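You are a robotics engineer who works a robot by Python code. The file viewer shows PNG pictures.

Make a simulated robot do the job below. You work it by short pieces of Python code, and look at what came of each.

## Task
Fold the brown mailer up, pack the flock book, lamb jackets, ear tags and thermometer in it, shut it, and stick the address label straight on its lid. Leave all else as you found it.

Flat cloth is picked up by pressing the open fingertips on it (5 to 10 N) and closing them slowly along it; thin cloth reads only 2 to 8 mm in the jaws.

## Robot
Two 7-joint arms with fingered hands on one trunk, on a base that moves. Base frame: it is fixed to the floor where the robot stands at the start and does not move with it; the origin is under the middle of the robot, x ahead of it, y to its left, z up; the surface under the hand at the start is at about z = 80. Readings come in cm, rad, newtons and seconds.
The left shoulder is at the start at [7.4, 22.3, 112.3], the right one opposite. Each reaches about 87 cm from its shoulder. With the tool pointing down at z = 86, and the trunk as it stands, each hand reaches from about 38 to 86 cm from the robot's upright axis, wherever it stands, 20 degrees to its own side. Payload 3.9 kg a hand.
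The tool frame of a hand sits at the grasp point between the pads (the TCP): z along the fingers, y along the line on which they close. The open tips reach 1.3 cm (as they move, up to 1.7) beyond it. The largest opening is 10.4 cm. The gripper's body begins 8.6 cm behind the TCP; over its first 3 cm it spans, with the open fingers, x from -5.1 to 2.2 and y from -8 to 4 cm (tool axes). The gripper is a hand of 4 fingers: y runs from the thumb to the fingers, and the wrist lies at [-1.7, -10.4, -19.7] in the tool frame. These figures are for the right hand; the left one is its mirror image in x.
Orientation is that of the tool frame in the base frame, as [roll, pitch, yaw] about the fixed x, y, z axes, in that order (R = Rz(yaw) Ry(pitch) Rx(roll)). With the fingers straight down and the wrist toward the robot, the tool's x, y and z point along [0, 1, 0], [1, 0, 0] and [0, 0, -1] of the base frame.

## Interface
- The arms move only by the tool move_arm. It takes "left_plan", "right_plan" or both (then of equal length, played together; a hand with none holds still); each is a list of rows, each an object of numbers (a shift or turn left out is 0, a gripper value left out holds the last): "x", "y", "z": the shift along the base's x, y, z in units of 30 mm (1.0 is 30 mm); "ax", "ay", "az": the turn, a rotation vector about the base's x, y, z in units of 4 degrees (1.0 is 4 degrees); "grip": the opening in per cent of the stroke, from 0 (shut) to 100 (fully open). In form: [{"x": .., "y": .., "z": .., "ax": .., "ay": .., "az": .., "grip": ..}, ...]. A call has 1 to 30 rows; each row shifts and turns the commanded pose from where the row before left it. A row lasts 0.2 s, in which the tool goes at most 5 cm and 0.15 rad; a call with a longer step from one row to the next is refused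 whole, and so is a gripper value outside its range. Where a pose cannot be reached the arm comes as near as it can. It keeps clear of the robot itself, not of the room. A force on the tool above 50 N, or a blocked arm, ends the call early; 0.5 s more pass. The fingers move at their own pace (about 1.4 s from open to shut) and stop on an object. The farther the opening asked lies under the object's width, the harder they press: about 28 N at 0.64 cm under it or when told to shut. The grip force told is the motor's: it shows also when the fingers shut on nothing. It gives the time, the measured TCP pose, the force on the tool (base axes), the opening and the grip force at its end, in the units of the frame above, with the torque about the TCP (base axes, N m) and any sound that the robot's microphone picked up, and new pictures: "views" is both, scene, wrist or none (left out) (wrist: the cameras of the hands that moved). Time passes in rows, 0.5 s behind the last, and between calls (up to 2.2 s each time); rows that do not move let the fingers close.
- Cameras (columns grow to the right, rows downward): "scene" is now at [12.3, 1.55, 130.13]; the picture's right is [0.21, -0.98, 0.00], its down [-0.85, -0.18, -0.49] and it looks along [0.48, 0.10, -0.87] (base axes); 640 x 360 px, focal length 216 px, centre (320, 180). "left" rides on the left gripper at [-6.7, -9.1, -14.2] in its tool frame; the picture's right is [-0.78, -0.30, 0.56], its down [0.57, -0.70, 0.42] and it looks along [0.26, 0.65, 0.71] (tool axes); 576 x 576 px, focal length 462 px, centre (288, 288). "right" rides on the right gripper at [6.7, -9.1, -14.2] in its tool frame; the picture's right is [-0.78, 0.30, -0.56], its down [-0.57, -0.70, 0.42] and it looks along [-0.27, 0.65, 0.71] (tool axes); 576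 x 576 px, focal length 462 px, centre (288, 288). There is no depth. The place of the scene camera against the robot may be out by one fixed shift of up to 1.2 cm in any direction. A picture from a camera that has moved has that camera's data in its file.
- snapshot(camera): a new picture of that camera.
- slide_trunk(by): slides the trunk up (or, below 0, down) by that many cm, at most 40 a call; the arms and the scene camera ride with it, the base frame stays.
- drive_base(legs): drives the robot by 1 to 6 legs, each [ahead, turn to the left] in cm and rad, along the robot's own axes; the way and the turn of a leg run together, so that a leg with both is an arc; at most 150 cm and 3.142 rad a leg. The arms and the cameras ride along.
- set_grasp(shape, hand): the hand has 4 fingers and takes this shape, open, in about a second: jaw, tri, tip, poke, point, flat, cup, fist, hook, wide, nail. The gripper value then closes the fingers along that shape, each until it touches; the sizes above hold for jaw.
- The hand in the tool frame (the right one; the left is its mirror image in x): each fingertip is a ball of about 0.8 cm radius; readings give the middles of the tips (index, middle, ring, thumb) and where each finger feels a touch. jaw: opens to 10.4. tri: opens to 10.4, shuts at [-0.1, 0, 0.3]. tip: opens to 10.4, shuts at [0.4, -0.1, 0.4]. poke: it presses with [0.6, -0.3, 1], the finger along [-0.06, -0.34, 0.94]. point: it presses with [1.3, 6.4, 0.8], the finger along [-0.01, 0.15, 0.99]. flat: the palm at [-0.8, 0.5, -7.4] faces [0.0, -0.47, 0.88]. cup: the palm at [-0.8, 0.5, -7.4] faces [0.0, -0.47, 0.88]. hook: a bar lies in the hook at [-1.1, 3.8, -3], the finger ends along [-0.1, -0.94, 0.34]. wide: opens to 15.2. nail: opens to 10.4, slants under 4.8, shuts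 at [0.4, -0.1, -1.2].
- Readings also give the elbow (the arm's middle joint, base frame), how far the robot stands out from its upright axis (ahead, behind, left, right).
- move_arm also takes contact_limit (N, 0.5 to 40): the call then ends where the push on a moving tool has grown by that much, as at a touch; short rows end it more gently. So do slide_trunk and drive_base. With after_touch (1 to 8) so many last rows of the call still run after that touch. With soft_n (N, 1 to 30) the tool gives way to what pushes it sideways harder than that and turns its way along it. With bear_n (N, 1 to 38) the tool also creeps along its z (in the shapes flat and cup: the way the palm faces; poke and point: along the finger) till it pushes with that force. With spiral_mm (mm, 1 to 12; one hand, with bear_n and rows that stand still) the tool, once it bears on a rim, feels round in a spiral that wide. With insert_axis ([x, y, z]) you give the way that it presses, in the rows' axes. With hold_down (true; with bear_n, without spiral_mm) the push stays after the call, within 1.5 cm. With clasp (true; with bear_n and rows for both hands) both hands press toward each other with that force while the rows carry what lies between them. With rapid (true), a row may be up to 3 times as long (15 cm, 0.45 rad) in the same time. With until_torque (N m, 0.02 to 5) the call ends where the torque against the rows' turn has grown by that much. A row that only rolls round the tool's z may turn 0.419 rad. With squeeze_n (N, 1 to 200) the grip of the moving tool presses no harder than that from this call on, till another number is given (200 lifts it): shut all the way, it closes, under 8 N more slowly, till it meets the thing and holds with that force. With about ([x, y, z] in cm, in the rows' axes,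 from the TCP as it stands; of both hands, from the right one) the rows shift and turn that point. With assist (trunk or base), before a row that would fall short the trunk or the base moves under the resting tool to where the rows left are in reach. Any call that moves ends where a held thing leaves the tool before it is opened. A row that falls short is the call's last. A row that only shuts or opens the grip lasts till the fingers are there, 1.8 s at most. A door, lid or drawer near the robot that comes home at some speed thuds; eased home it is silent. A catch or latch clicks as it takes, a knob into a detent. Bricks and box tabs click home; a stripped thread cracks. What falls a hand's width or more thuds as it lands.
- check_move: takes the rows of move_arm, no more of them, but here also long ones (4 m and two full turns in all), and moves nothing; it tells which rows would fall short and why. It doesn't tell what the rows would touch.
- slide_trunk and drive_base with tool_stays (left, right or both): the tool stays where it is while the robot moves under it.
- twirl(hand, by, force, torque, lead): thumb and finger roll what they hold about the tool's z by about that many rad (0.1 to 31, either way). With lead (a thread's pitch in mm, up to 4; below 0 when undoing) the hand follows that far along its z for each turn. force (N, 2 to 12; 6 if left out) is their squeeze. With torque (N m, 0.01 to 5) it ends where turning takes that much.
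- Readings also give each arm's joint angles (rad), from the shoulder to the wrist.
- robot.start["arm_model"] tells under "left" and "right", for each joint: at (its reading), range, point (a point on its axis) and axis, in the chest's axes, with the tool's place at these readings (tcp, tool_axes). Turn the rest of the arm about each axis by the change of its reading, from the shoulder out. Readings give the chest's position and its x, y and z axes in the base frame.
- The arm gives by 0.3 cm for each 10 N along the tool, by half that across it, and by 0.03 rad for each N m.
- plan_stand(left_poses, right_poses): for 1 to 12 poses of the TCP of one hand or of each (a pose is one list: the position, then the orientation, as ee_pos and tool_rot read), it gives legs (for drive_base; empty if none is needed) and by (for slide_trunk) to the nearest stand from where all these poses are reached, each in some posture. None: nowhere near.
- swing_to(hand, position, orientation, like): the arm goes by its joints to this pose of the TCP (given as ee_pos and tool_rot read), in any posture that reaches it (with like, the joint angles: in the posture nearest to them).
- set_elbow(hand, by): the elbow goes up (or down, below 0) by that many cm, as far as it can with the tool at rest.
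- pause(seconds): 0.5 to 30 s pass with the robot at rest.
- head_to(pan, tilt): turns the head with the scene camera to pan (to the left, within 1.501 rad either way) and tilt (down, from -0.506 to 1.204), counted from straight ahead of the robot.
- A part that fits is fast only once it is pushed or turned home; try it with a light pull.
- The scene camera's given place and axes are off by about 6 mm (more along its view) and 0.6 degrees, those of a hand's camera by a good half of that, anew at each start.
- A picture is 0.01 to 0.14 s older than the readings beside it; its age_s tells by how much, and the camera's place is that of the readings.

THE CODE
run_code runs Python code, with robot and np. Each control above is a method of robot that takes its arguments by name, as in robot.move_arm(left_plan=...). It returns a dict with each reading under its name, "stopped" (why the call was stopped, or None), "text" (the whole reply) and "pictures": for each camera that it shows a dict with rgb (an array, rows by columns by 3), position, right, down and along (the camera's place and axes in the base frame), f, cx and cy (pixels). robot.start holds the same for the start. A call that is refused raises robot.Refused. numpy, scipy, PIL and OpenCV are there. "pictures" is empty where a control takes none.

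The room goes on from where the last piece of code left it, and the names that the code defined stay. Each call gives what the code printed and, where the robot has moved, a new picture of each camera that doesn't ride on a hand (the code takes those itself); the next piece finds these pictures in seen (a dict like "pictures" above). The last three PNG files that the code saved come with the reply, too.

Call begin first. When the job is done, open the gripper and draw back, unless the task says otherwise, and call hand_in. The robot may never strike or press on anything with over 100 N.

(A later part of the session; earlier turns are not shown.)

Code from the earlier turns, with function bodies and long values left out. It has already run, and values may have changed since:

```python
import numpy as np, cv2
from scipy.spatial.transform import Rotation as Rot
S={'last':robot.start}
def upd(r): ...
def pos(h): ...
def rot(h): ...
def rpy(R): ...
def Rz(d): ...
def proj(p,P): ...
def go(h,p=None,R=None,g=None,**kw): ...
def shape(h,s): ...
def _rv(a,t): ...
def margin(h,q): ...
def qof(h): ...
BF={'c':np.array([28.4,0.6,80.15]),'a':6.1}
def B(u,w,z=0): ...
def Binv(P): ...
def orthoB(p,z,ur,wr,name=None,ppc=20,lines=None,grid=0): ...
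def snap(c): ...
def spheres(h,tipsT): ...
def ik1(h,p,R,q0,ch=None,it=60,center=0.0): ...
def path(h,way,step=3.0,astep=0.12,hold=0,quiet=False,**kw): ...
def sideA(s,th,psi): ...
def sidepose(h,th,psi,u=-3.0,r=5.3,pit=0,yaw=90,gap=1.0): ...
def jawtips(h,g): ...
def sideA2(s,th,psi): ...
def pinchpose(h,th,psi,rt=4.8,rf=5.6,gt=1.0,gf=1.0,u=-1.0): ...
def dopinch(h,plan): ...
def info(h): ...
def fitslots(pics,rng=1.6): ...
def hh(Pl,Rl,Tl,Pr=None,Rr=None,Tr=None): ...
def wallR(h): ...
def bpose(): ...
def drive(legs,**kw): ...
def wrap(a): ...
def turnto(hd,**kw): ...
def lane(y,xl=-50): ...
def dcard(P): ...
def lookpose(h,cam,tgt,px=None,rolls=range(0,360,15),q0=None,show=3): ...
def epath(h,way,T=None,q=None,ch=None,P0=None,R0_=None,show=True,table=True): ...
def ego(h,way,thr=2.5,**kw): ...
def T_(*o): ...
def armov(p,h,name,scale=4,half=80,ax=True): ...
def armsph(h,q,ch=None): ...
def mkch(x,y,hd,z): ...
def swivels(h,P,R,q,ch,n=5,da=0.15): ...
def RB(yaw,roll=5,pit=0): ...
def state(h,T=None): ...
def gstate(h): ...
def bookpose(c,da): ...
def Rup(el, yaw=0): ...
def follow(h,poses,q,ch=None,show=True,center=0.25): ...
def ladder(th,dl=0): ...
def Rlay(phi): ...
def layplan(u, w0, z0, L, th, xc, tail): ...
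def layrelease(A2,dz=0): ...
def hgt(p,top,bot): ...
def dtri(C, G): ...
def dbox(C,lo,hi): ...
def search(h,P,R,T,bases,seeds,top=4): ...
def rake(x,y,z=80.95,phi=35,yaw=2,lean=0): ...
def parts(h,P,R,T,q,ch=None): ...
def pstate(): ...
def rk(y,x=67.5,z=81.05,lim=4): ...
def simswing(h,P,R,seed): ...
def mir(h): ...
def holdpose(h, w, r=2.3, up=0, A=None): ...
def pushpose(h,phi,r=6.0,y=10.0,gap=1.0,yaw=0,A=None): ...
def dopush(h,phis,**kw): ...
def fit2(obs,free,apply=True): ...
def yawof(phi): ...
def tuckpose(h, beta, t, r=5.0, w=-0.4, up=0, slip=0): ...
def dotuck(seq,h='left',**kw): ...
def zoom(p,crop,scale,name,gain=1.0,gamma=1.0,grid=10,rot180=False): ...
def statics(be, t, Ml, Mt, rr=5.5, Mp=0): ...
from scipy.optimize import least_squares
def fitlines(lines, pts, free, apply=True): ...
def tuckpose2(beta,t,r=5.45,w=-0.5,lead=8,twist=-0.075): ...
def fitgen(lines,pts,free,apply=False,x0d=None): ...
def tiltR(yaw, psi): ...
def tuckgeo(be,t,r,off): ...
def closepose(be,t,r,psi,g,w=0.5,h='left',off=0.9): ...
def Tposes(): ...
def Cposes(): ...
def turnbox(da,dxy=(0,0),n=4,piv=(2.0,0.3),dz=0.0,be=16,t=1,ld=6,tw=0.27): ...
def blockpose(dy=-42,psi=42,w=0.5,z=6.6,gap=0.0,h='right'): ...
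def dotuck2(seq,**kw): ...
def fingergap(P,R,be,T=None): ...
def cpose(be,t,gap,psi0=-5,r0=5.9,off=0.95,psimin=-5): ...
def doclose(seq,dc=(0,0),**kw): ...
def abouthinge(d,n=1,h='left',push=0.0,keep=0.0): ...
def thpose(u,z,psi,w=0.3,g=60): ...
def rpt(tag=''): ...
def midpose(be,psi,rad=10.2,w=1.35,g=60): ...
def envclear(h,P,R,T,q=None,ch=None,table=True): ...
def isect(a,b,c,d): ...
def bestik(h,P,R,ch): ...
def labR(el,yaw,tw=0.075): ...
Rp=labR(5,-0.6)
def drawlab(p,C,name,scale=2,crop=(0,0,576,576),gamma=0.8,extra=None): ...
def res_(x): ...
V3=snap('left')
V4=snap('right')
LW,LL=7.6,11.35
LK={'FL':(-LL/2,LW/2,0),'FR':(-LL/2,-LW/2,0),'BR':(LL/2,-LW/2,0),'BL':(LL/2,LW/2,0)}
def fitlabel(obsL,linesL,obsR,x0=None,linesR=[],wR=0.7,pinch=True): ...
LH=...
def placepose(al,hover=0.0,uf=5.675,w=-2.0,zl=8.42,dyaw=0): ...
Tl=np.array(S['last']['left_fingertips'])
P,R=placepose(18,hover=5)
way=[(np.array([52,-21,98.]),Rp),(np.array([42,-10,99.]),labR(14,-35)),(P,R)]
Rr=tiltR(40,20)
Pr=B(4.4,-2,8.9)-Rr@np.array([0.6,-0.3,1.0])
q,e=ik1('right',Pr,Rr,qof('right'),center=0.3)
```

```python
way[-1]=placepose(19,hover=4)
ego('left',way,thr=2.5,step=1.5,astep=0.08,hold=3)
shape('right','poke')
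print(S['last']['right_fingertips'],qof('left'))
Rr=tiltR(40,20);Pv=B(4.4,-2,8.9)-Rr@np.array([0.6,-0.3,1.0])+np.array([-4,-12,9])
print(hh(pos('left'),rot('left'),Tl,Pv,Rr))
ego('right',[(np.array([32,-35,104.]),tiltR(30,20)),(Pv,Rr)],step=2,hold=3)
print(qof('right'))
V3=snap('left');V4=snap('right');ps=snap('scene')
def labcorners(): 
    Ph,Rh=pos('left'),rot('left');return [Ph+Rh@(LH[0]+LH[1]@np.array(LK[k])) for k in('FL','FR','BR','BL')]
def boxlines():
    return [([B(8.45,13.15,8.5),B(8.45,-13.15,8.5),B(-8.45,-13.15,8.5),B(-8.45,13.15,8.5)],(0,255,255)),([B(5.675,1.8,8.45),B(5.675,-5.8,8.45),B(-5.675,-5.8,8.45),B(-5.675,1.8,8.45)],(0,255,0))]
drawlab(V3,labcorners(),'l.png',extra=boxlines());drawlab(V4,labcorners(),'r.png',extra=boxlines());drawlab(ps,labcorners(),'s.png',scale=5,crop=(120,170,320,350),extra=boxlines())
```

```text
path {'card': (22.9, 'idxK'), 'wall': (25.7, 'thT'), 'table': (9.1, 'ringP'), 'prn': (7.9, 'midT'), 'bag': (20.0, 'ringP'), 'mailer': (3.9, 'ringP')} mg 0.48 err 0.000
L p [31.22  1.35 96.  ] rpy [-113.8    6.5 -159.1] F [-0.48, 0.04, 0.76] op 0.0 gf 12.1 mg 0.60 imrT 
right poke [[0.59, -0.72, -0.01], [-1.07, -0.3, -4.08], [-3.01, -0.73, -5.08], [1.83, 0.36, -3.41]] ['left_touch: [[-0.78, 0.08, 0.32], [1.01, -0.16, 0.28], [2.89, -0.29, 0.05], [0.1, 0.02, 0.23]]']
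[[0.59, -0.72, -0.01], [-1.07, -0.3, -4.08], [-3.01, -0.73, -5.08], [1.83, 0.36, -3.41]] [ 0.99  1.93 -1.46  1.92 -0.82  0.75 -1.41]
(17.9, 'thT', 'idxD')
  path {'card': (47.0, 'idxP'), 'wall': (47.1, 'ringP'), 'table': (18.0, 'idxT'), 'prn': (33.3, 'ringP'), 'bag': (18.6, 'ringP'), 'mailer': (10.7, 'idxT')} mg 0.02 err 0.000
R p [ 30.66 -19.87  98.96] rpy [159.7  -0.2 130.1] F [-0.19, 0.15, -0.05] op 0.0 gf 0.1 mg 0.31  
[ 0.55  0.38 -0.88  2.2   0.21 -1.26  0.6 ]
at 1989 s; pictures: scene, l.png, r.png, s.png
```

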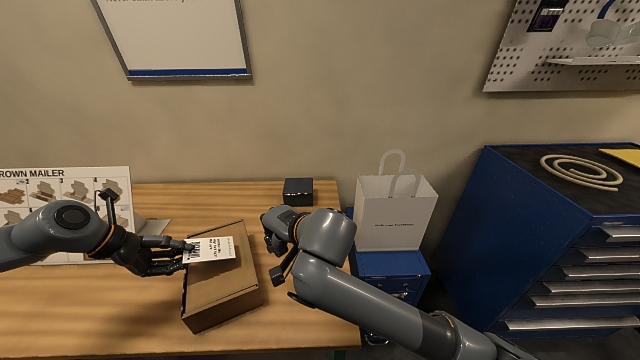

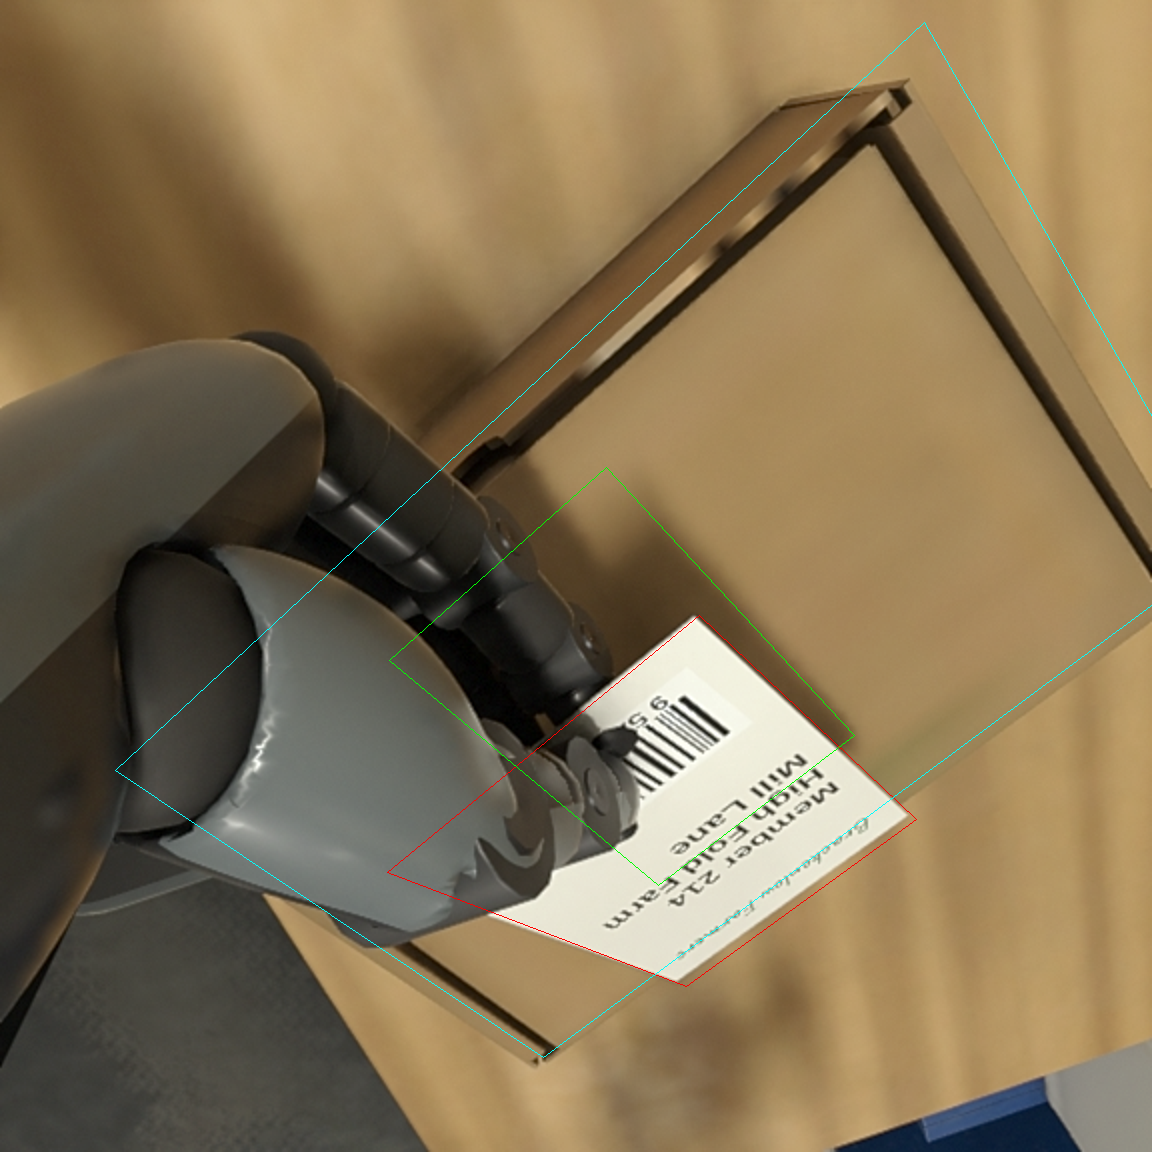

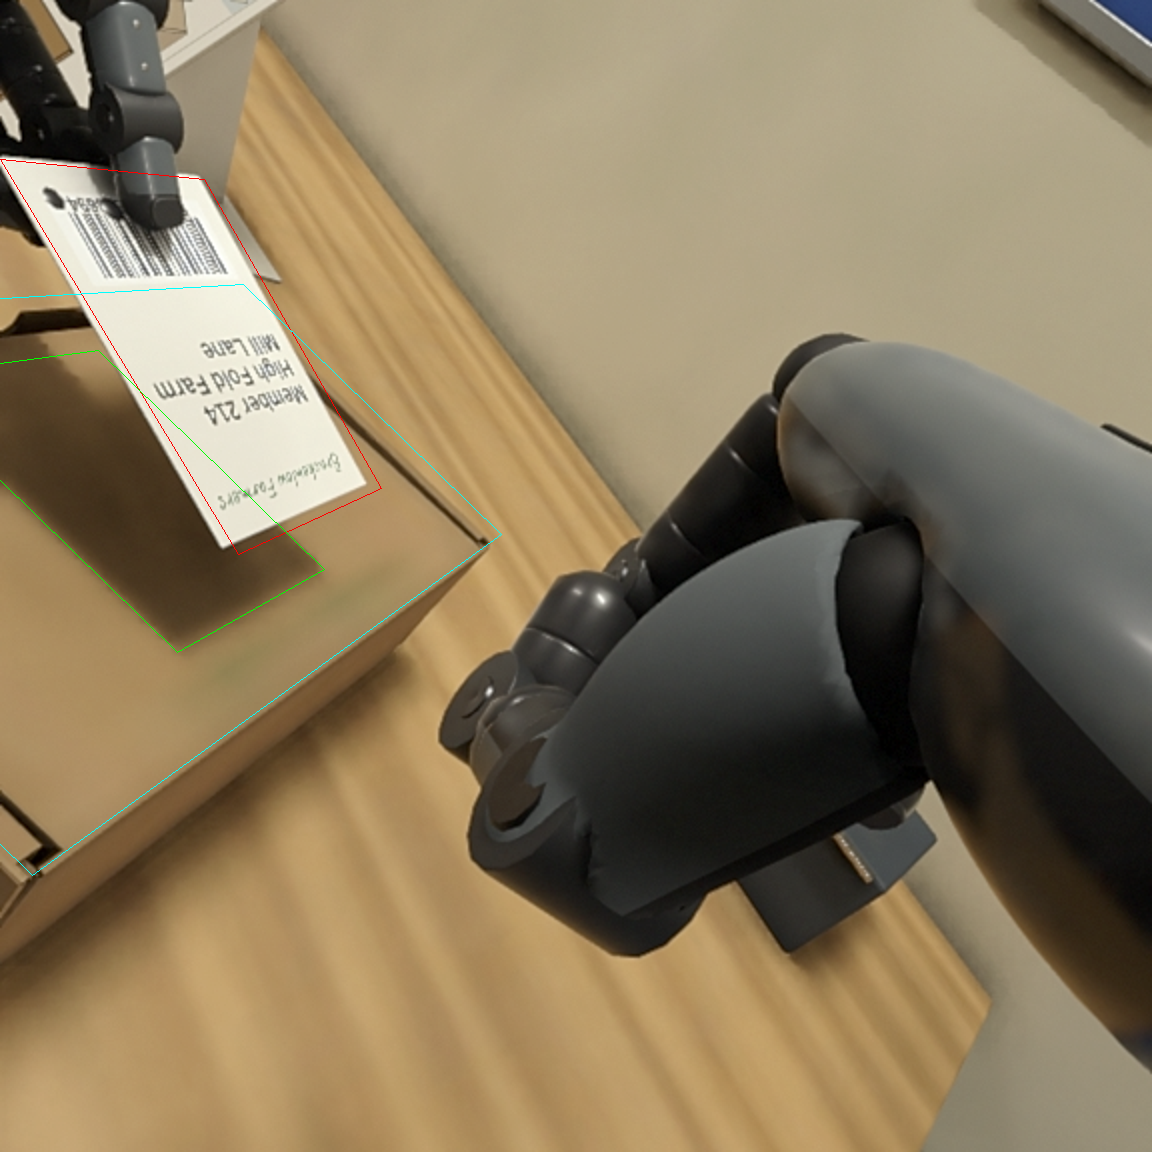

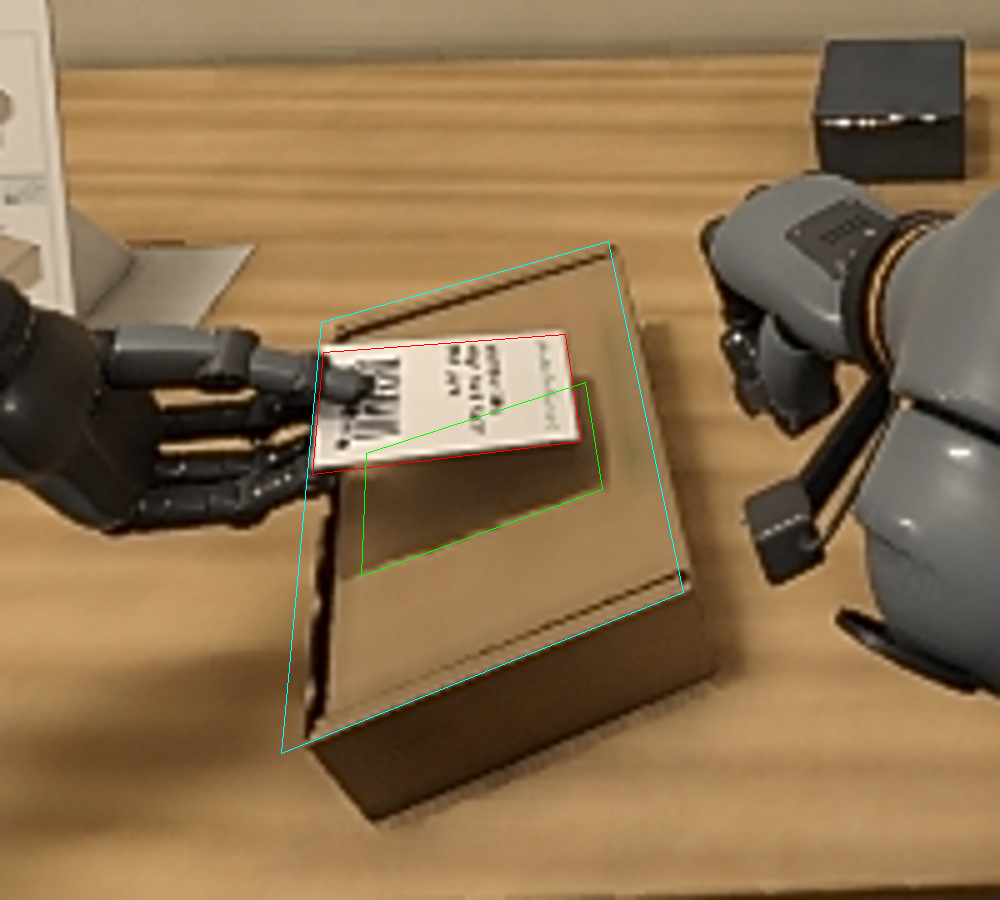

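```python
orthoB(V3,8.35,(-11,11),(-15,15),'l.png',ppc=38,grid=2)
orthoB(V4,8.35,(-11,11),(-15,15),'r.png',ppc=38,grid=2)
zoom(V3,(220,280,480,510),4.5,'s.png',gamma=0.9)
```

```text
at 1989 s; pictures: l.png, r.png, s.png
```

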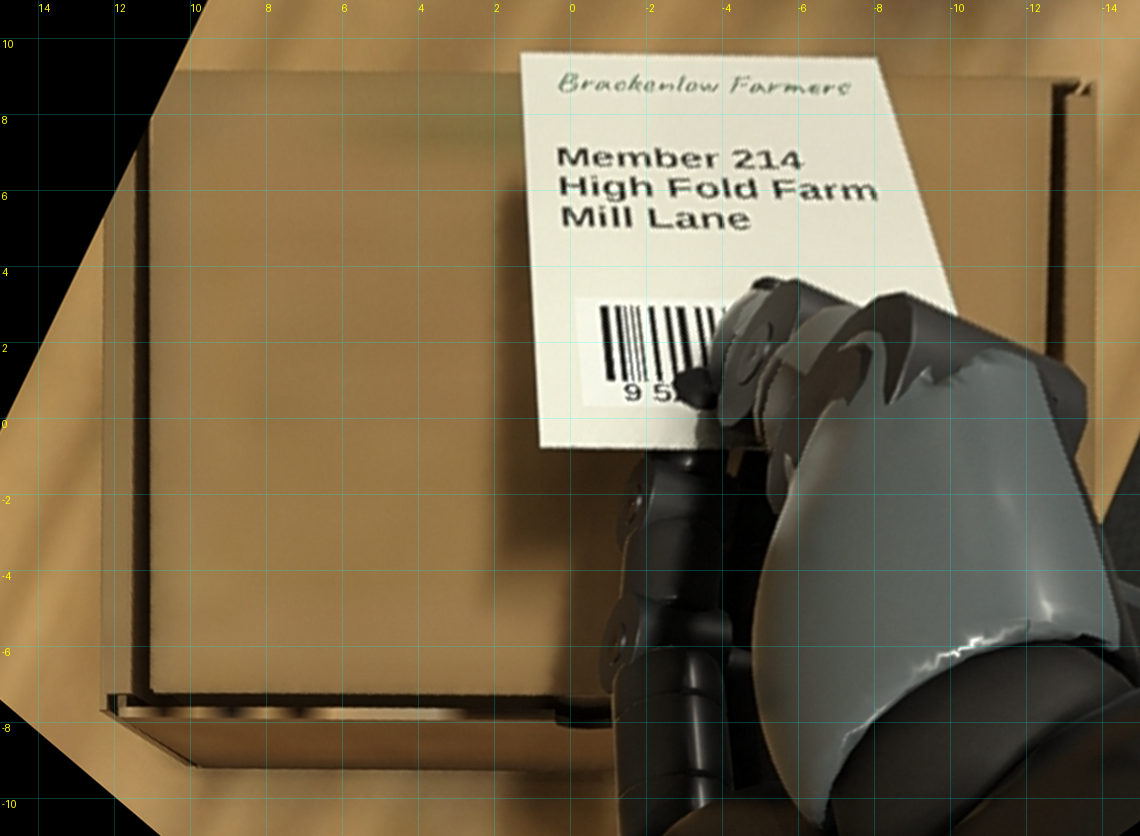

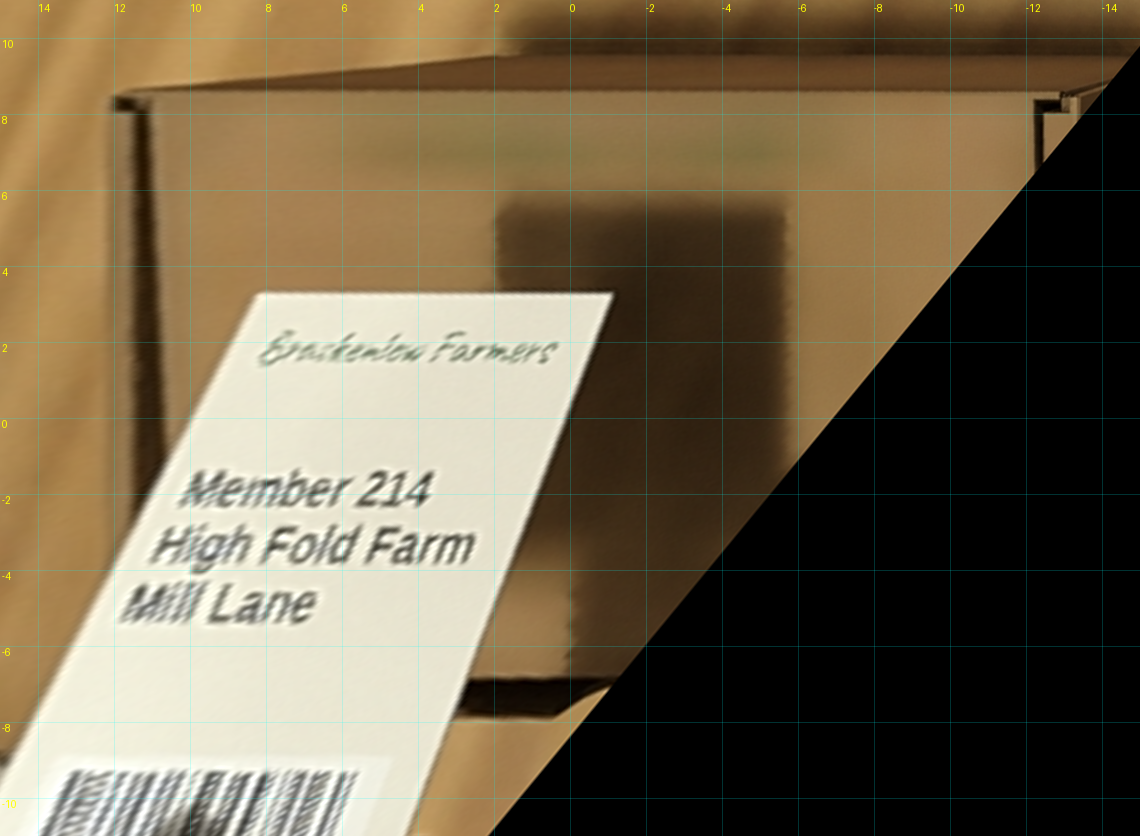

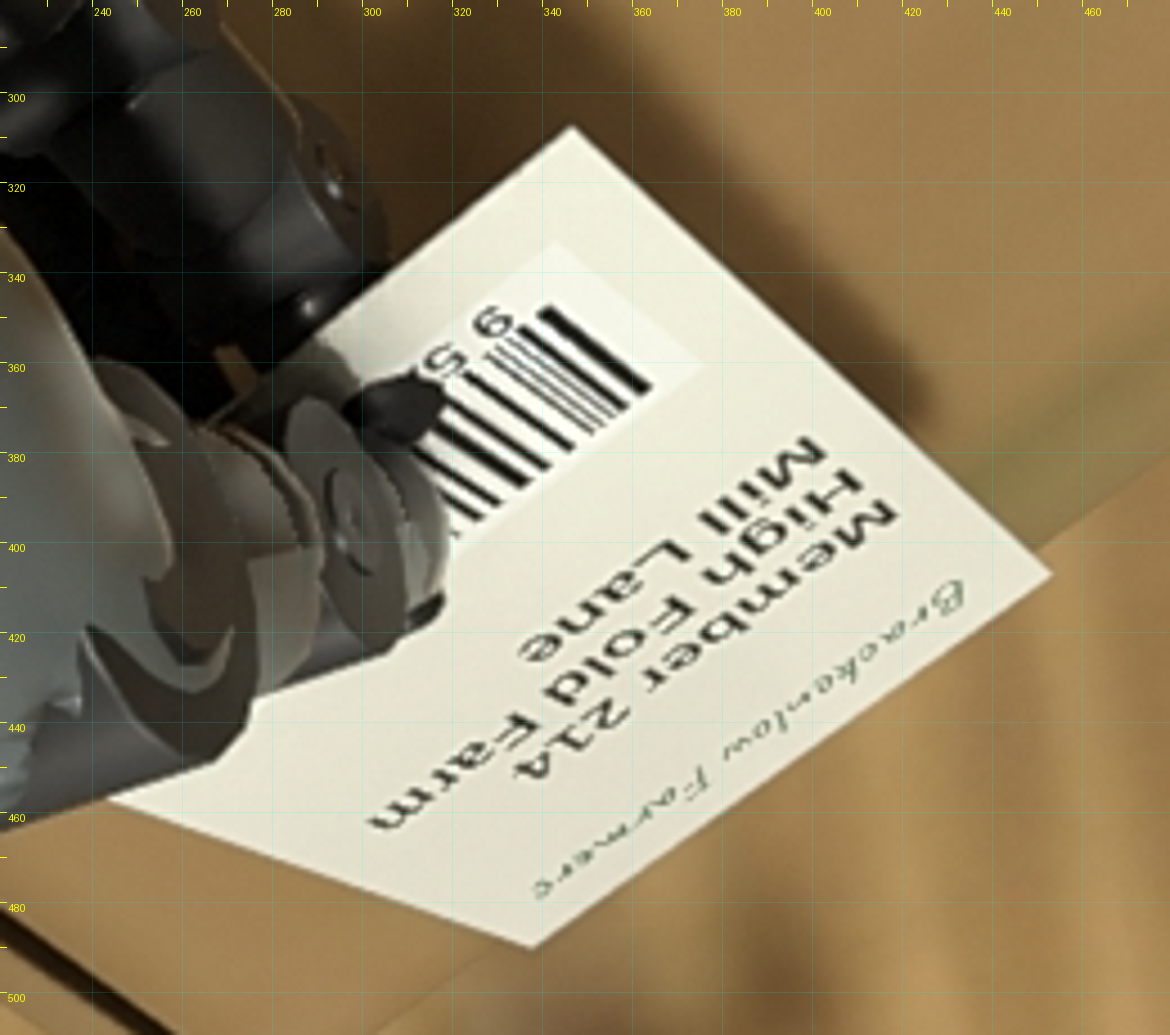

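```python
BF['c']=B(0.55,-0.7,0);BF['a']-=0.3;print(BF)
LH=fitlabel([(V3,'FL',(346.5,307.3)),(V3,'BL',(453.8,407.2)),(V3,'BR',(338,490.3))],[(V3,'FR','BR',(243,457)),(V3,'FL','FR',(289,353.5))],[(V4,'FL',(98.8,88.2)),(V4,'BR',(111.8,273.7)),(V4,'BL',(182.8,241.7))],linesR=[(V4,'FR','BR',(23,123))])
print(LH,[np.round(Binv(c),2) for c in labcorners()])
P,R=placepose(19.5,hover=1.0,zl=8.5);go('left',P,R,step=0.8,hold=3)
print([np.round(Binv(c),2) for c in labcorners()])
V3=snap('left');V4=snap('right');ps=snap('scene')
drawlab(V3,labcorners(),'l.png',extra=boxlines());drawlab(V4,labcorners(),'r.png',scale=3,crop=(0,60,300,460),extra=boxlines());drawlab(ps,labcorners(),'s.png',scale=6,crop=(130,190,300,345),extra=boxlines())
```

```text
{'c': array([34.02, -3.06, 80.15]), 'a': np.float64(-67.28140435037345)}
c [32.58 -2.98 94.53] rpy [ -0.1  20.  -67.5] offR [ 0.15  0.31 -0.28] res [-0.4 -0.1 -0.4 -0.2  0.3  0.5  0.7  0.3 -0.1 -0.4 -0.5  0.1  0.7  0.4  0.1  0.4  0.8 -0.7 -1.2]
(array([ 0.44, -0.51,  4.7 ]), array([[ 0.01, -0.99, -0.12],
       [-0.07,  0.12, -0.99],
       [ 1.  ,  0.02, -0.06]])) [array([-5.96,  2.52, 16.32]), array([-5.98, -5.08, 16.33]), array([ 4.68, -5.12, 12.44]), array([ 4.71,  2.48, 12.43])]
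L p [31.03  0.04 92.94] rpy [-113.3    6.3 -158.9] F [0.04, 0.07, -0.23] op 0.0 gf 12.3 mg 0.59 imrT 
[array([-4.85,  1.85, 13.24]), array([-4.86, -5.75, 13.27]), array([ 5.84, -5.78,  9.47]), array([5.85, 1.82, 9.44])]
at 1992 s; pictures: scene, l.png, r.png, s.png
```

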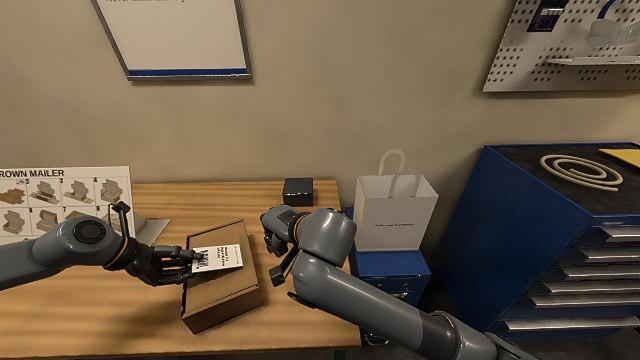

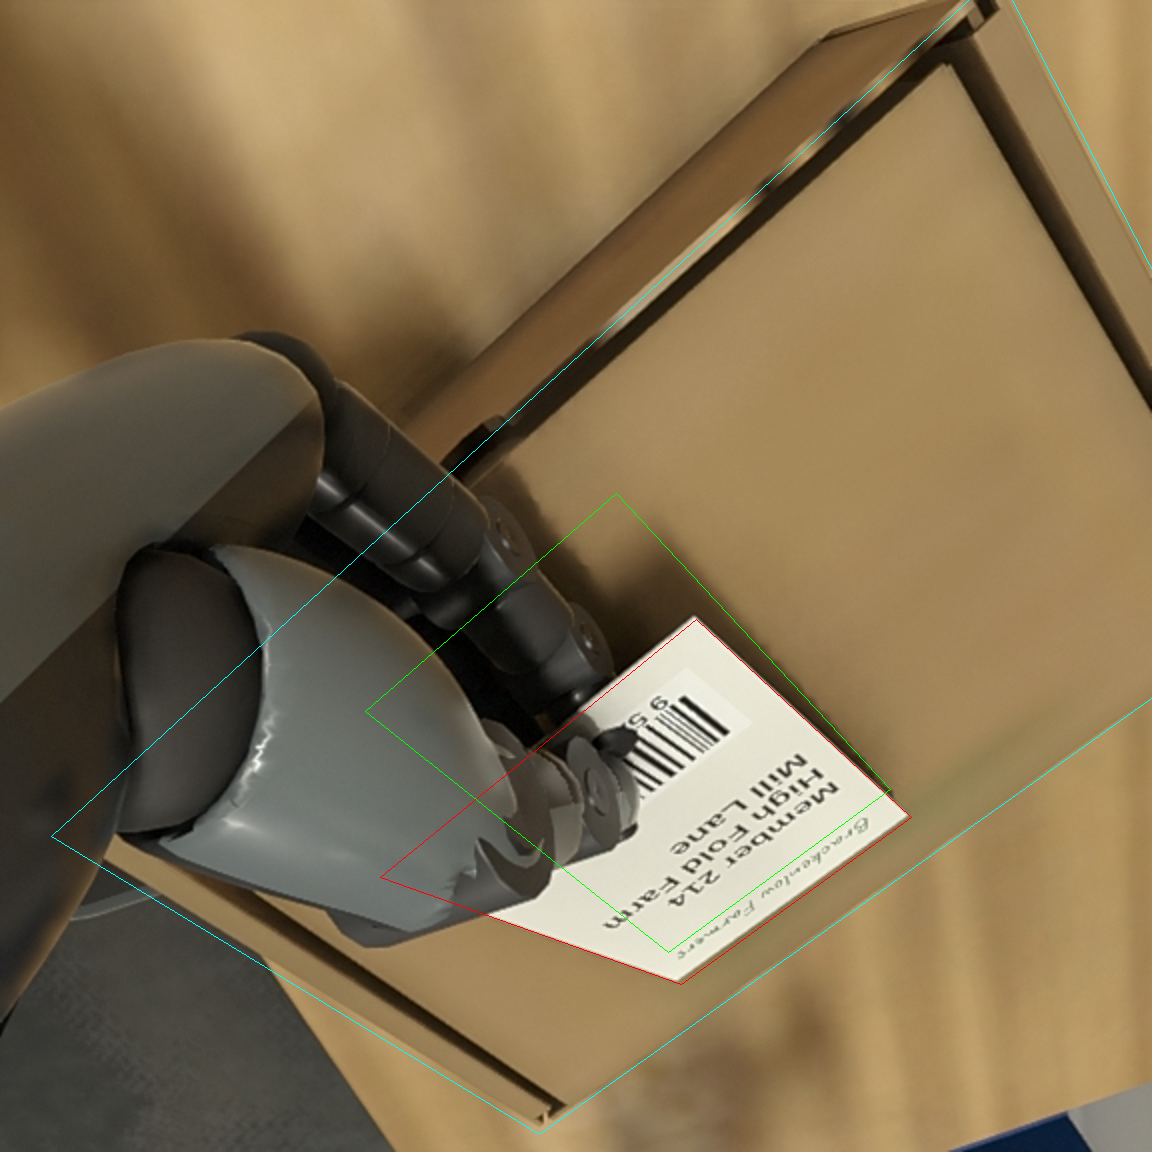

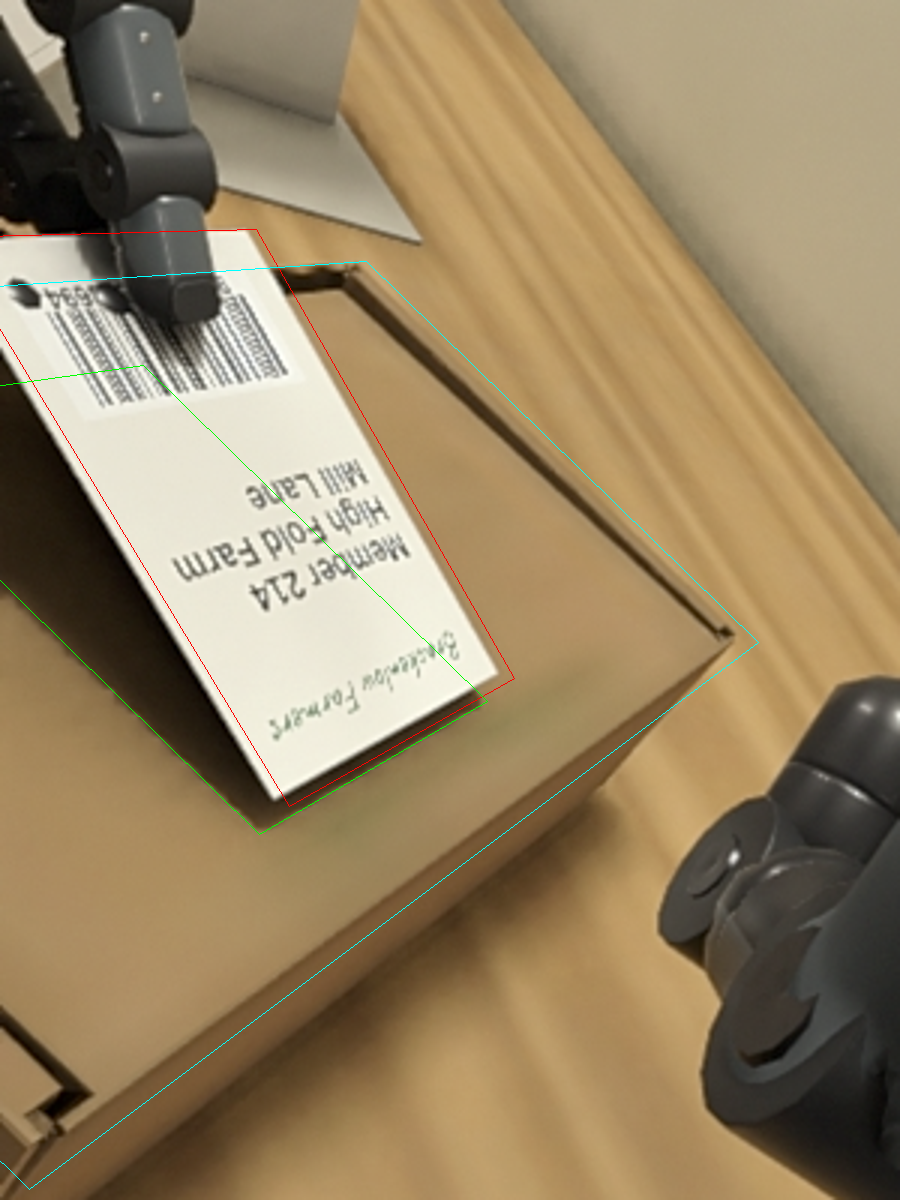

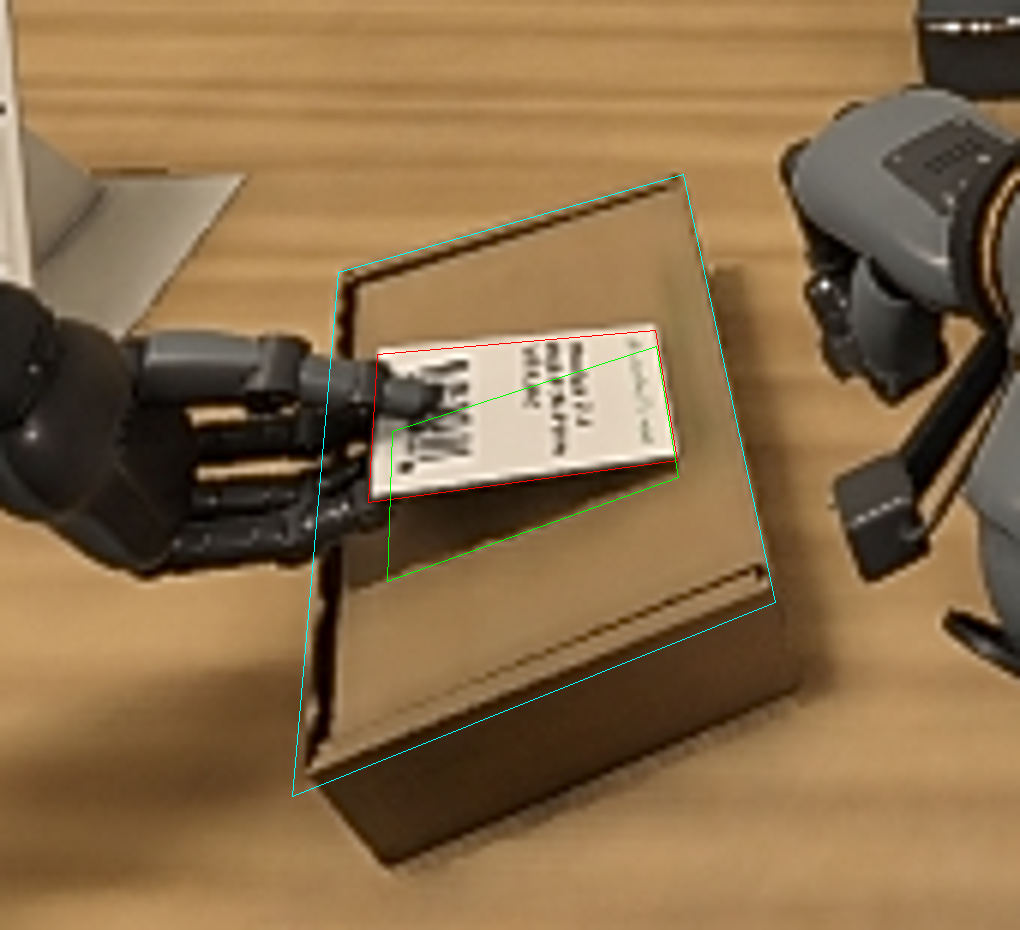

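```python
P,R=placepose(19.5,hover=0.05,zl=8.5,uf=5.65);go('left',P,R,step=0.25,hold=4)
print([np.round(Binv(c),2) for c in labcorners()],S['last']['left_mean force'])
Rr=tiltR(40,20);PK=np.array([0.6,-0.3,1.0])
def pokepose(u,w,z,R=None):
    R=Rr if R is None else R;return B(u,w,z)-R@PK,R
Pr,_=pokepose(4.1,-2.1,11.0);print(hh(pos('left'),rot('left'),Tl,Pr,Rr),hh(pos('left'),rot('left'),Tl,*pokepose(4.1,-2.1,8.5)))
path('right',[(Pr+np.array([0,-3,3]),Rr),(Pr,Rr)],step=1.5,hold=3)
V3=snap('left');V4=snap('right');ps=snap('scene')
drawlab(V3,labcorners(),'l.png',extra=boxlines());drawlab(V4,labcorners(),'r.png',extra=boxlines());drawlab(ps,labcorners(),'s.png',scale=6,crop=(130,190,300,345),extra=boxlines())
```

```text
L p [30.82  0.14 92.12] rpy [-113.2    6.7 -158.9] F [0.0, 0.03, 0.06] op 0.0 gf 12.2 mg 0.59 imrT 
[array([-5.02,  1.69, 12.44]), array([-5.04, -5.91, 12.42]), array([ 5.67, -5.93,  8.64]), array([5.68, 1.67, 8.66])] [0.0, 0.03, 0.06]
(5.8, 'thT', 'idxD') (5.3, 'thT', 'idxP')
R p [34.06 -7.93 92.09] rpy [160.1   0.1 129.8] F [-0.01, -0.04, 0.12] op 0.0 gf 0.0 mg 0.61
at 1997 s; pictures: scene, l.png, r.png, s.png
```

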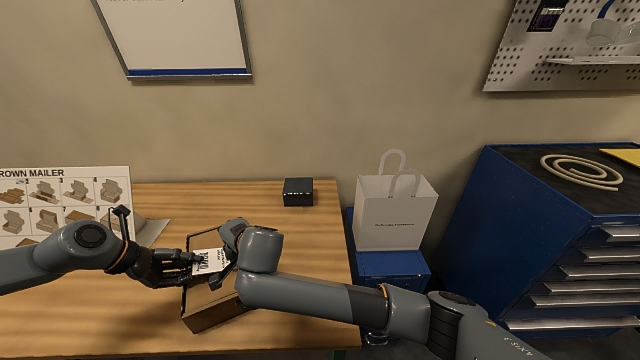

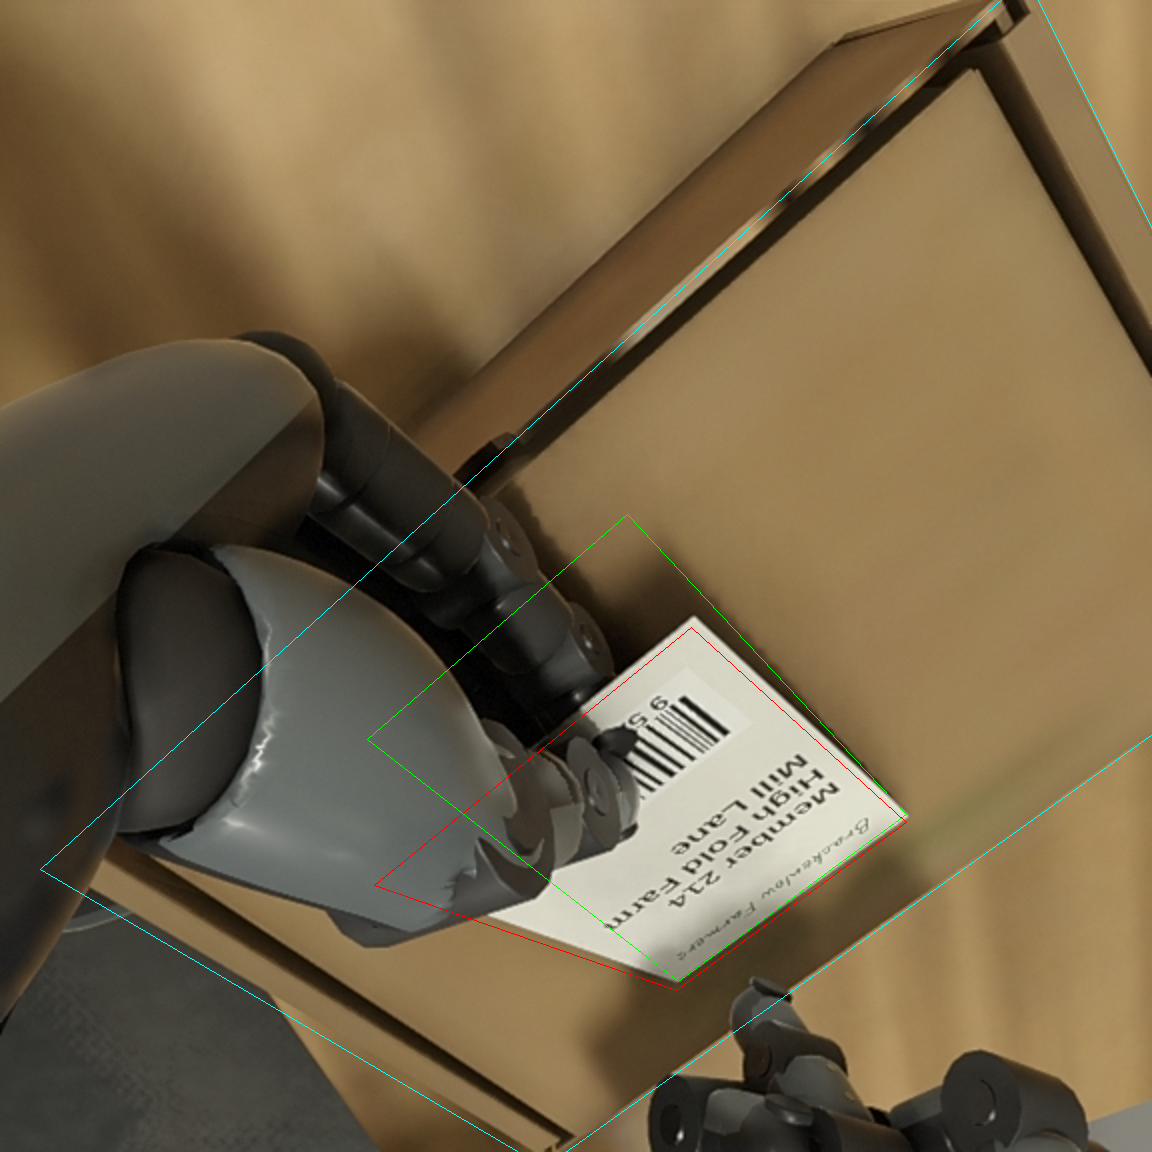

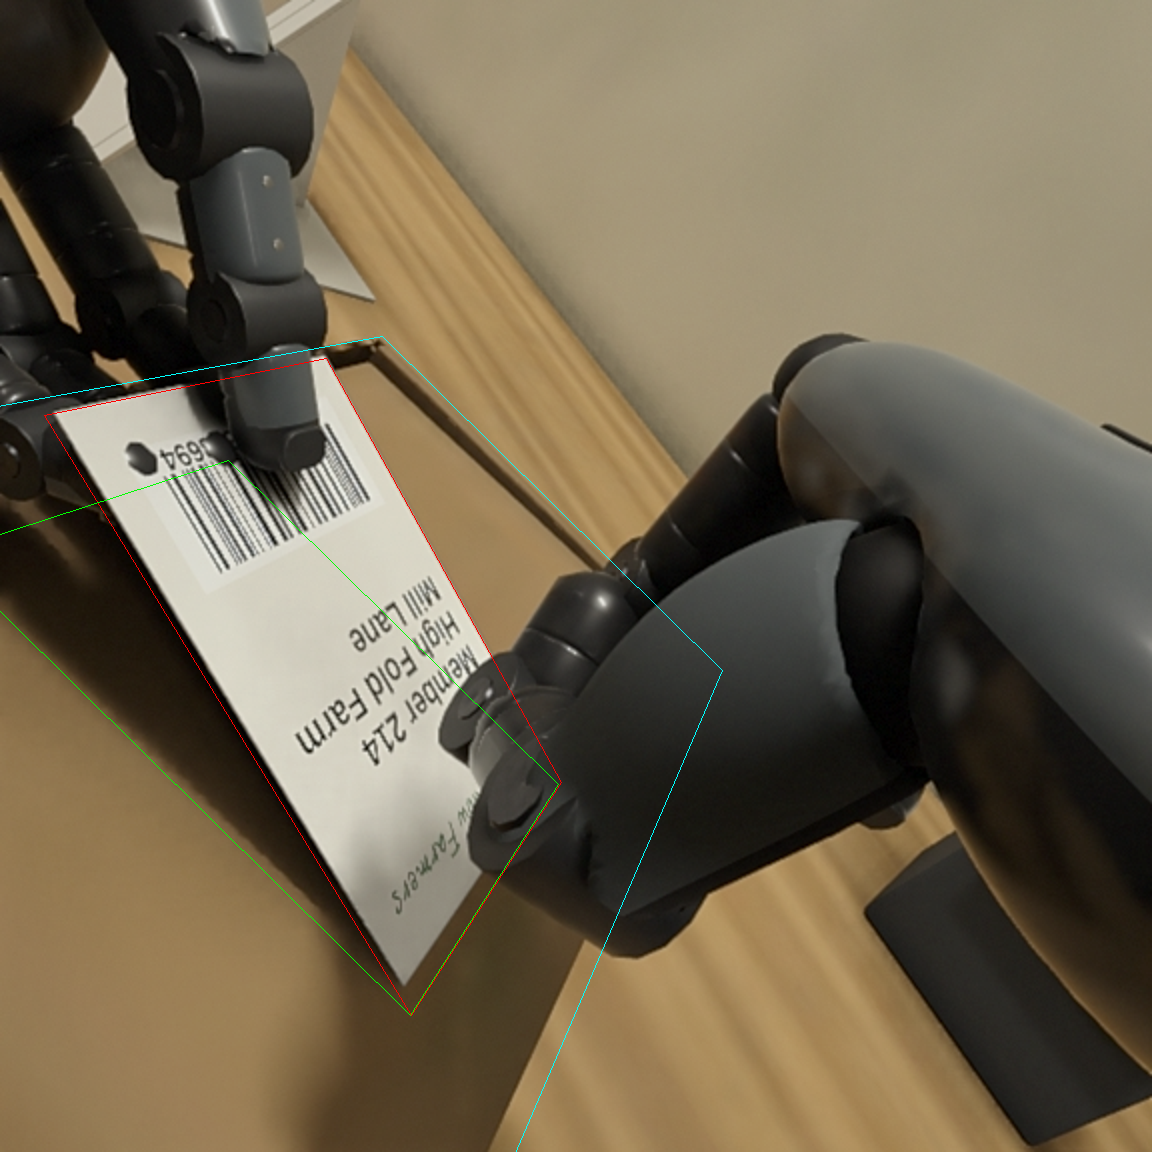

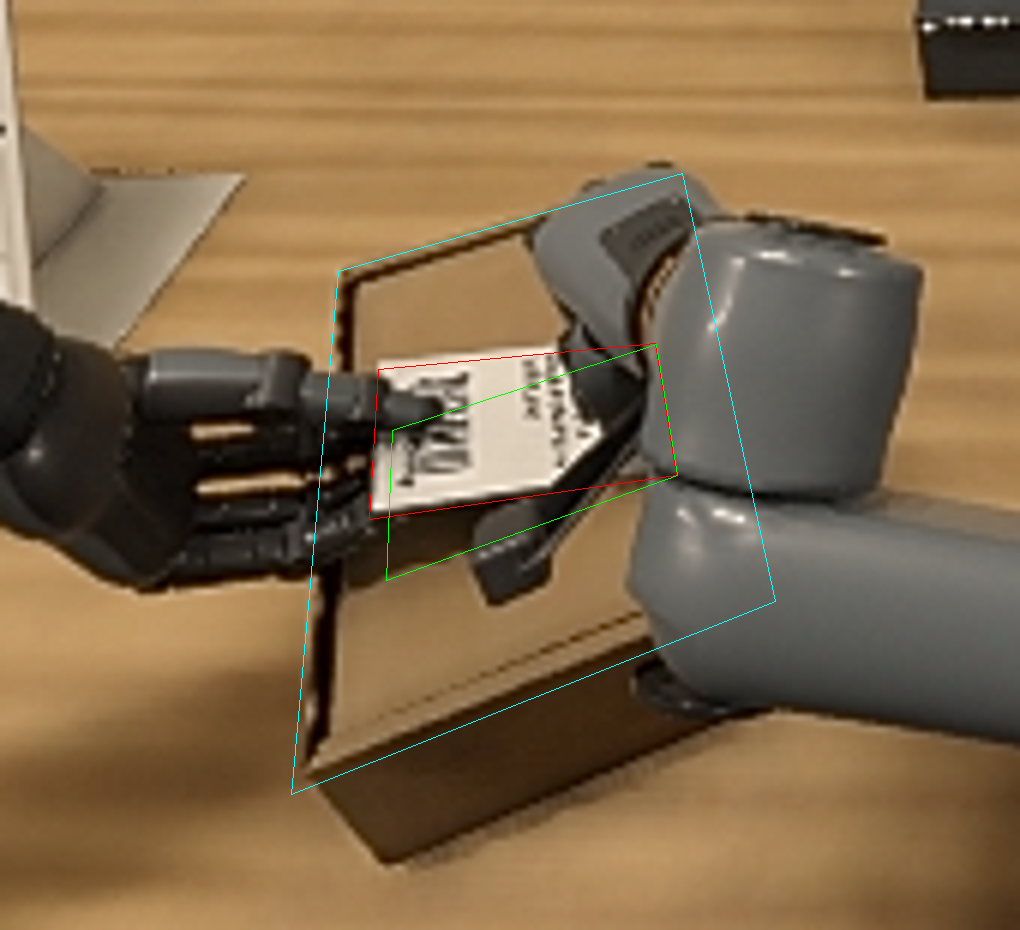

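```python
go('right',*pokepose(4.1,-2.1,9.8),step=0.4,hold=2,quiet=True)
r=robot.move_arm(right_plan=[{'z':-0.1/3}]*16,contact_limit=1.2);upd(r);print(r['stopped'],Binv(pos('right')+rot('right')@PK),r['right_contact_force'],r.get('right_touch'))
r=robot.move_arm(right_plan=[{}]*10,bear_n=3,hold_down=True);upd(r);print(r['stopped'],Binv(pos('right')+rot('right')@PK),r.get('right_mean force'),r.get('left_mean force'),r.get('right_touch'),[l for l in r['text'].split('\n') if ':' not in l or 'heard' in l])
V3=snap('left');V4=snap('right')
drawlab(V3,labcorners(),'l.png',extra=boxlines());drawlab(V4,labcorners(),'r.png',extra=boxlines())
```

```text
stopped in row 13 (right hand): the force on the tool changed by as much as was asked; the commanded pose now lies on the row's line, as far along as the tool got [ 3.99 -2.34  8.99] [-0.5, 0.1, 1.5] [[1.13, -0.66, 0.81], None, None, None]
None [ 3.99 -2.09  9.  ] [-0.15, -1.37, 2.95] [-0.13, 1.11, -0.21] [[1.25, 2.49, 1.52], None, None, None] []
at 2004 s; pictures: scene, l.png, r.png
```

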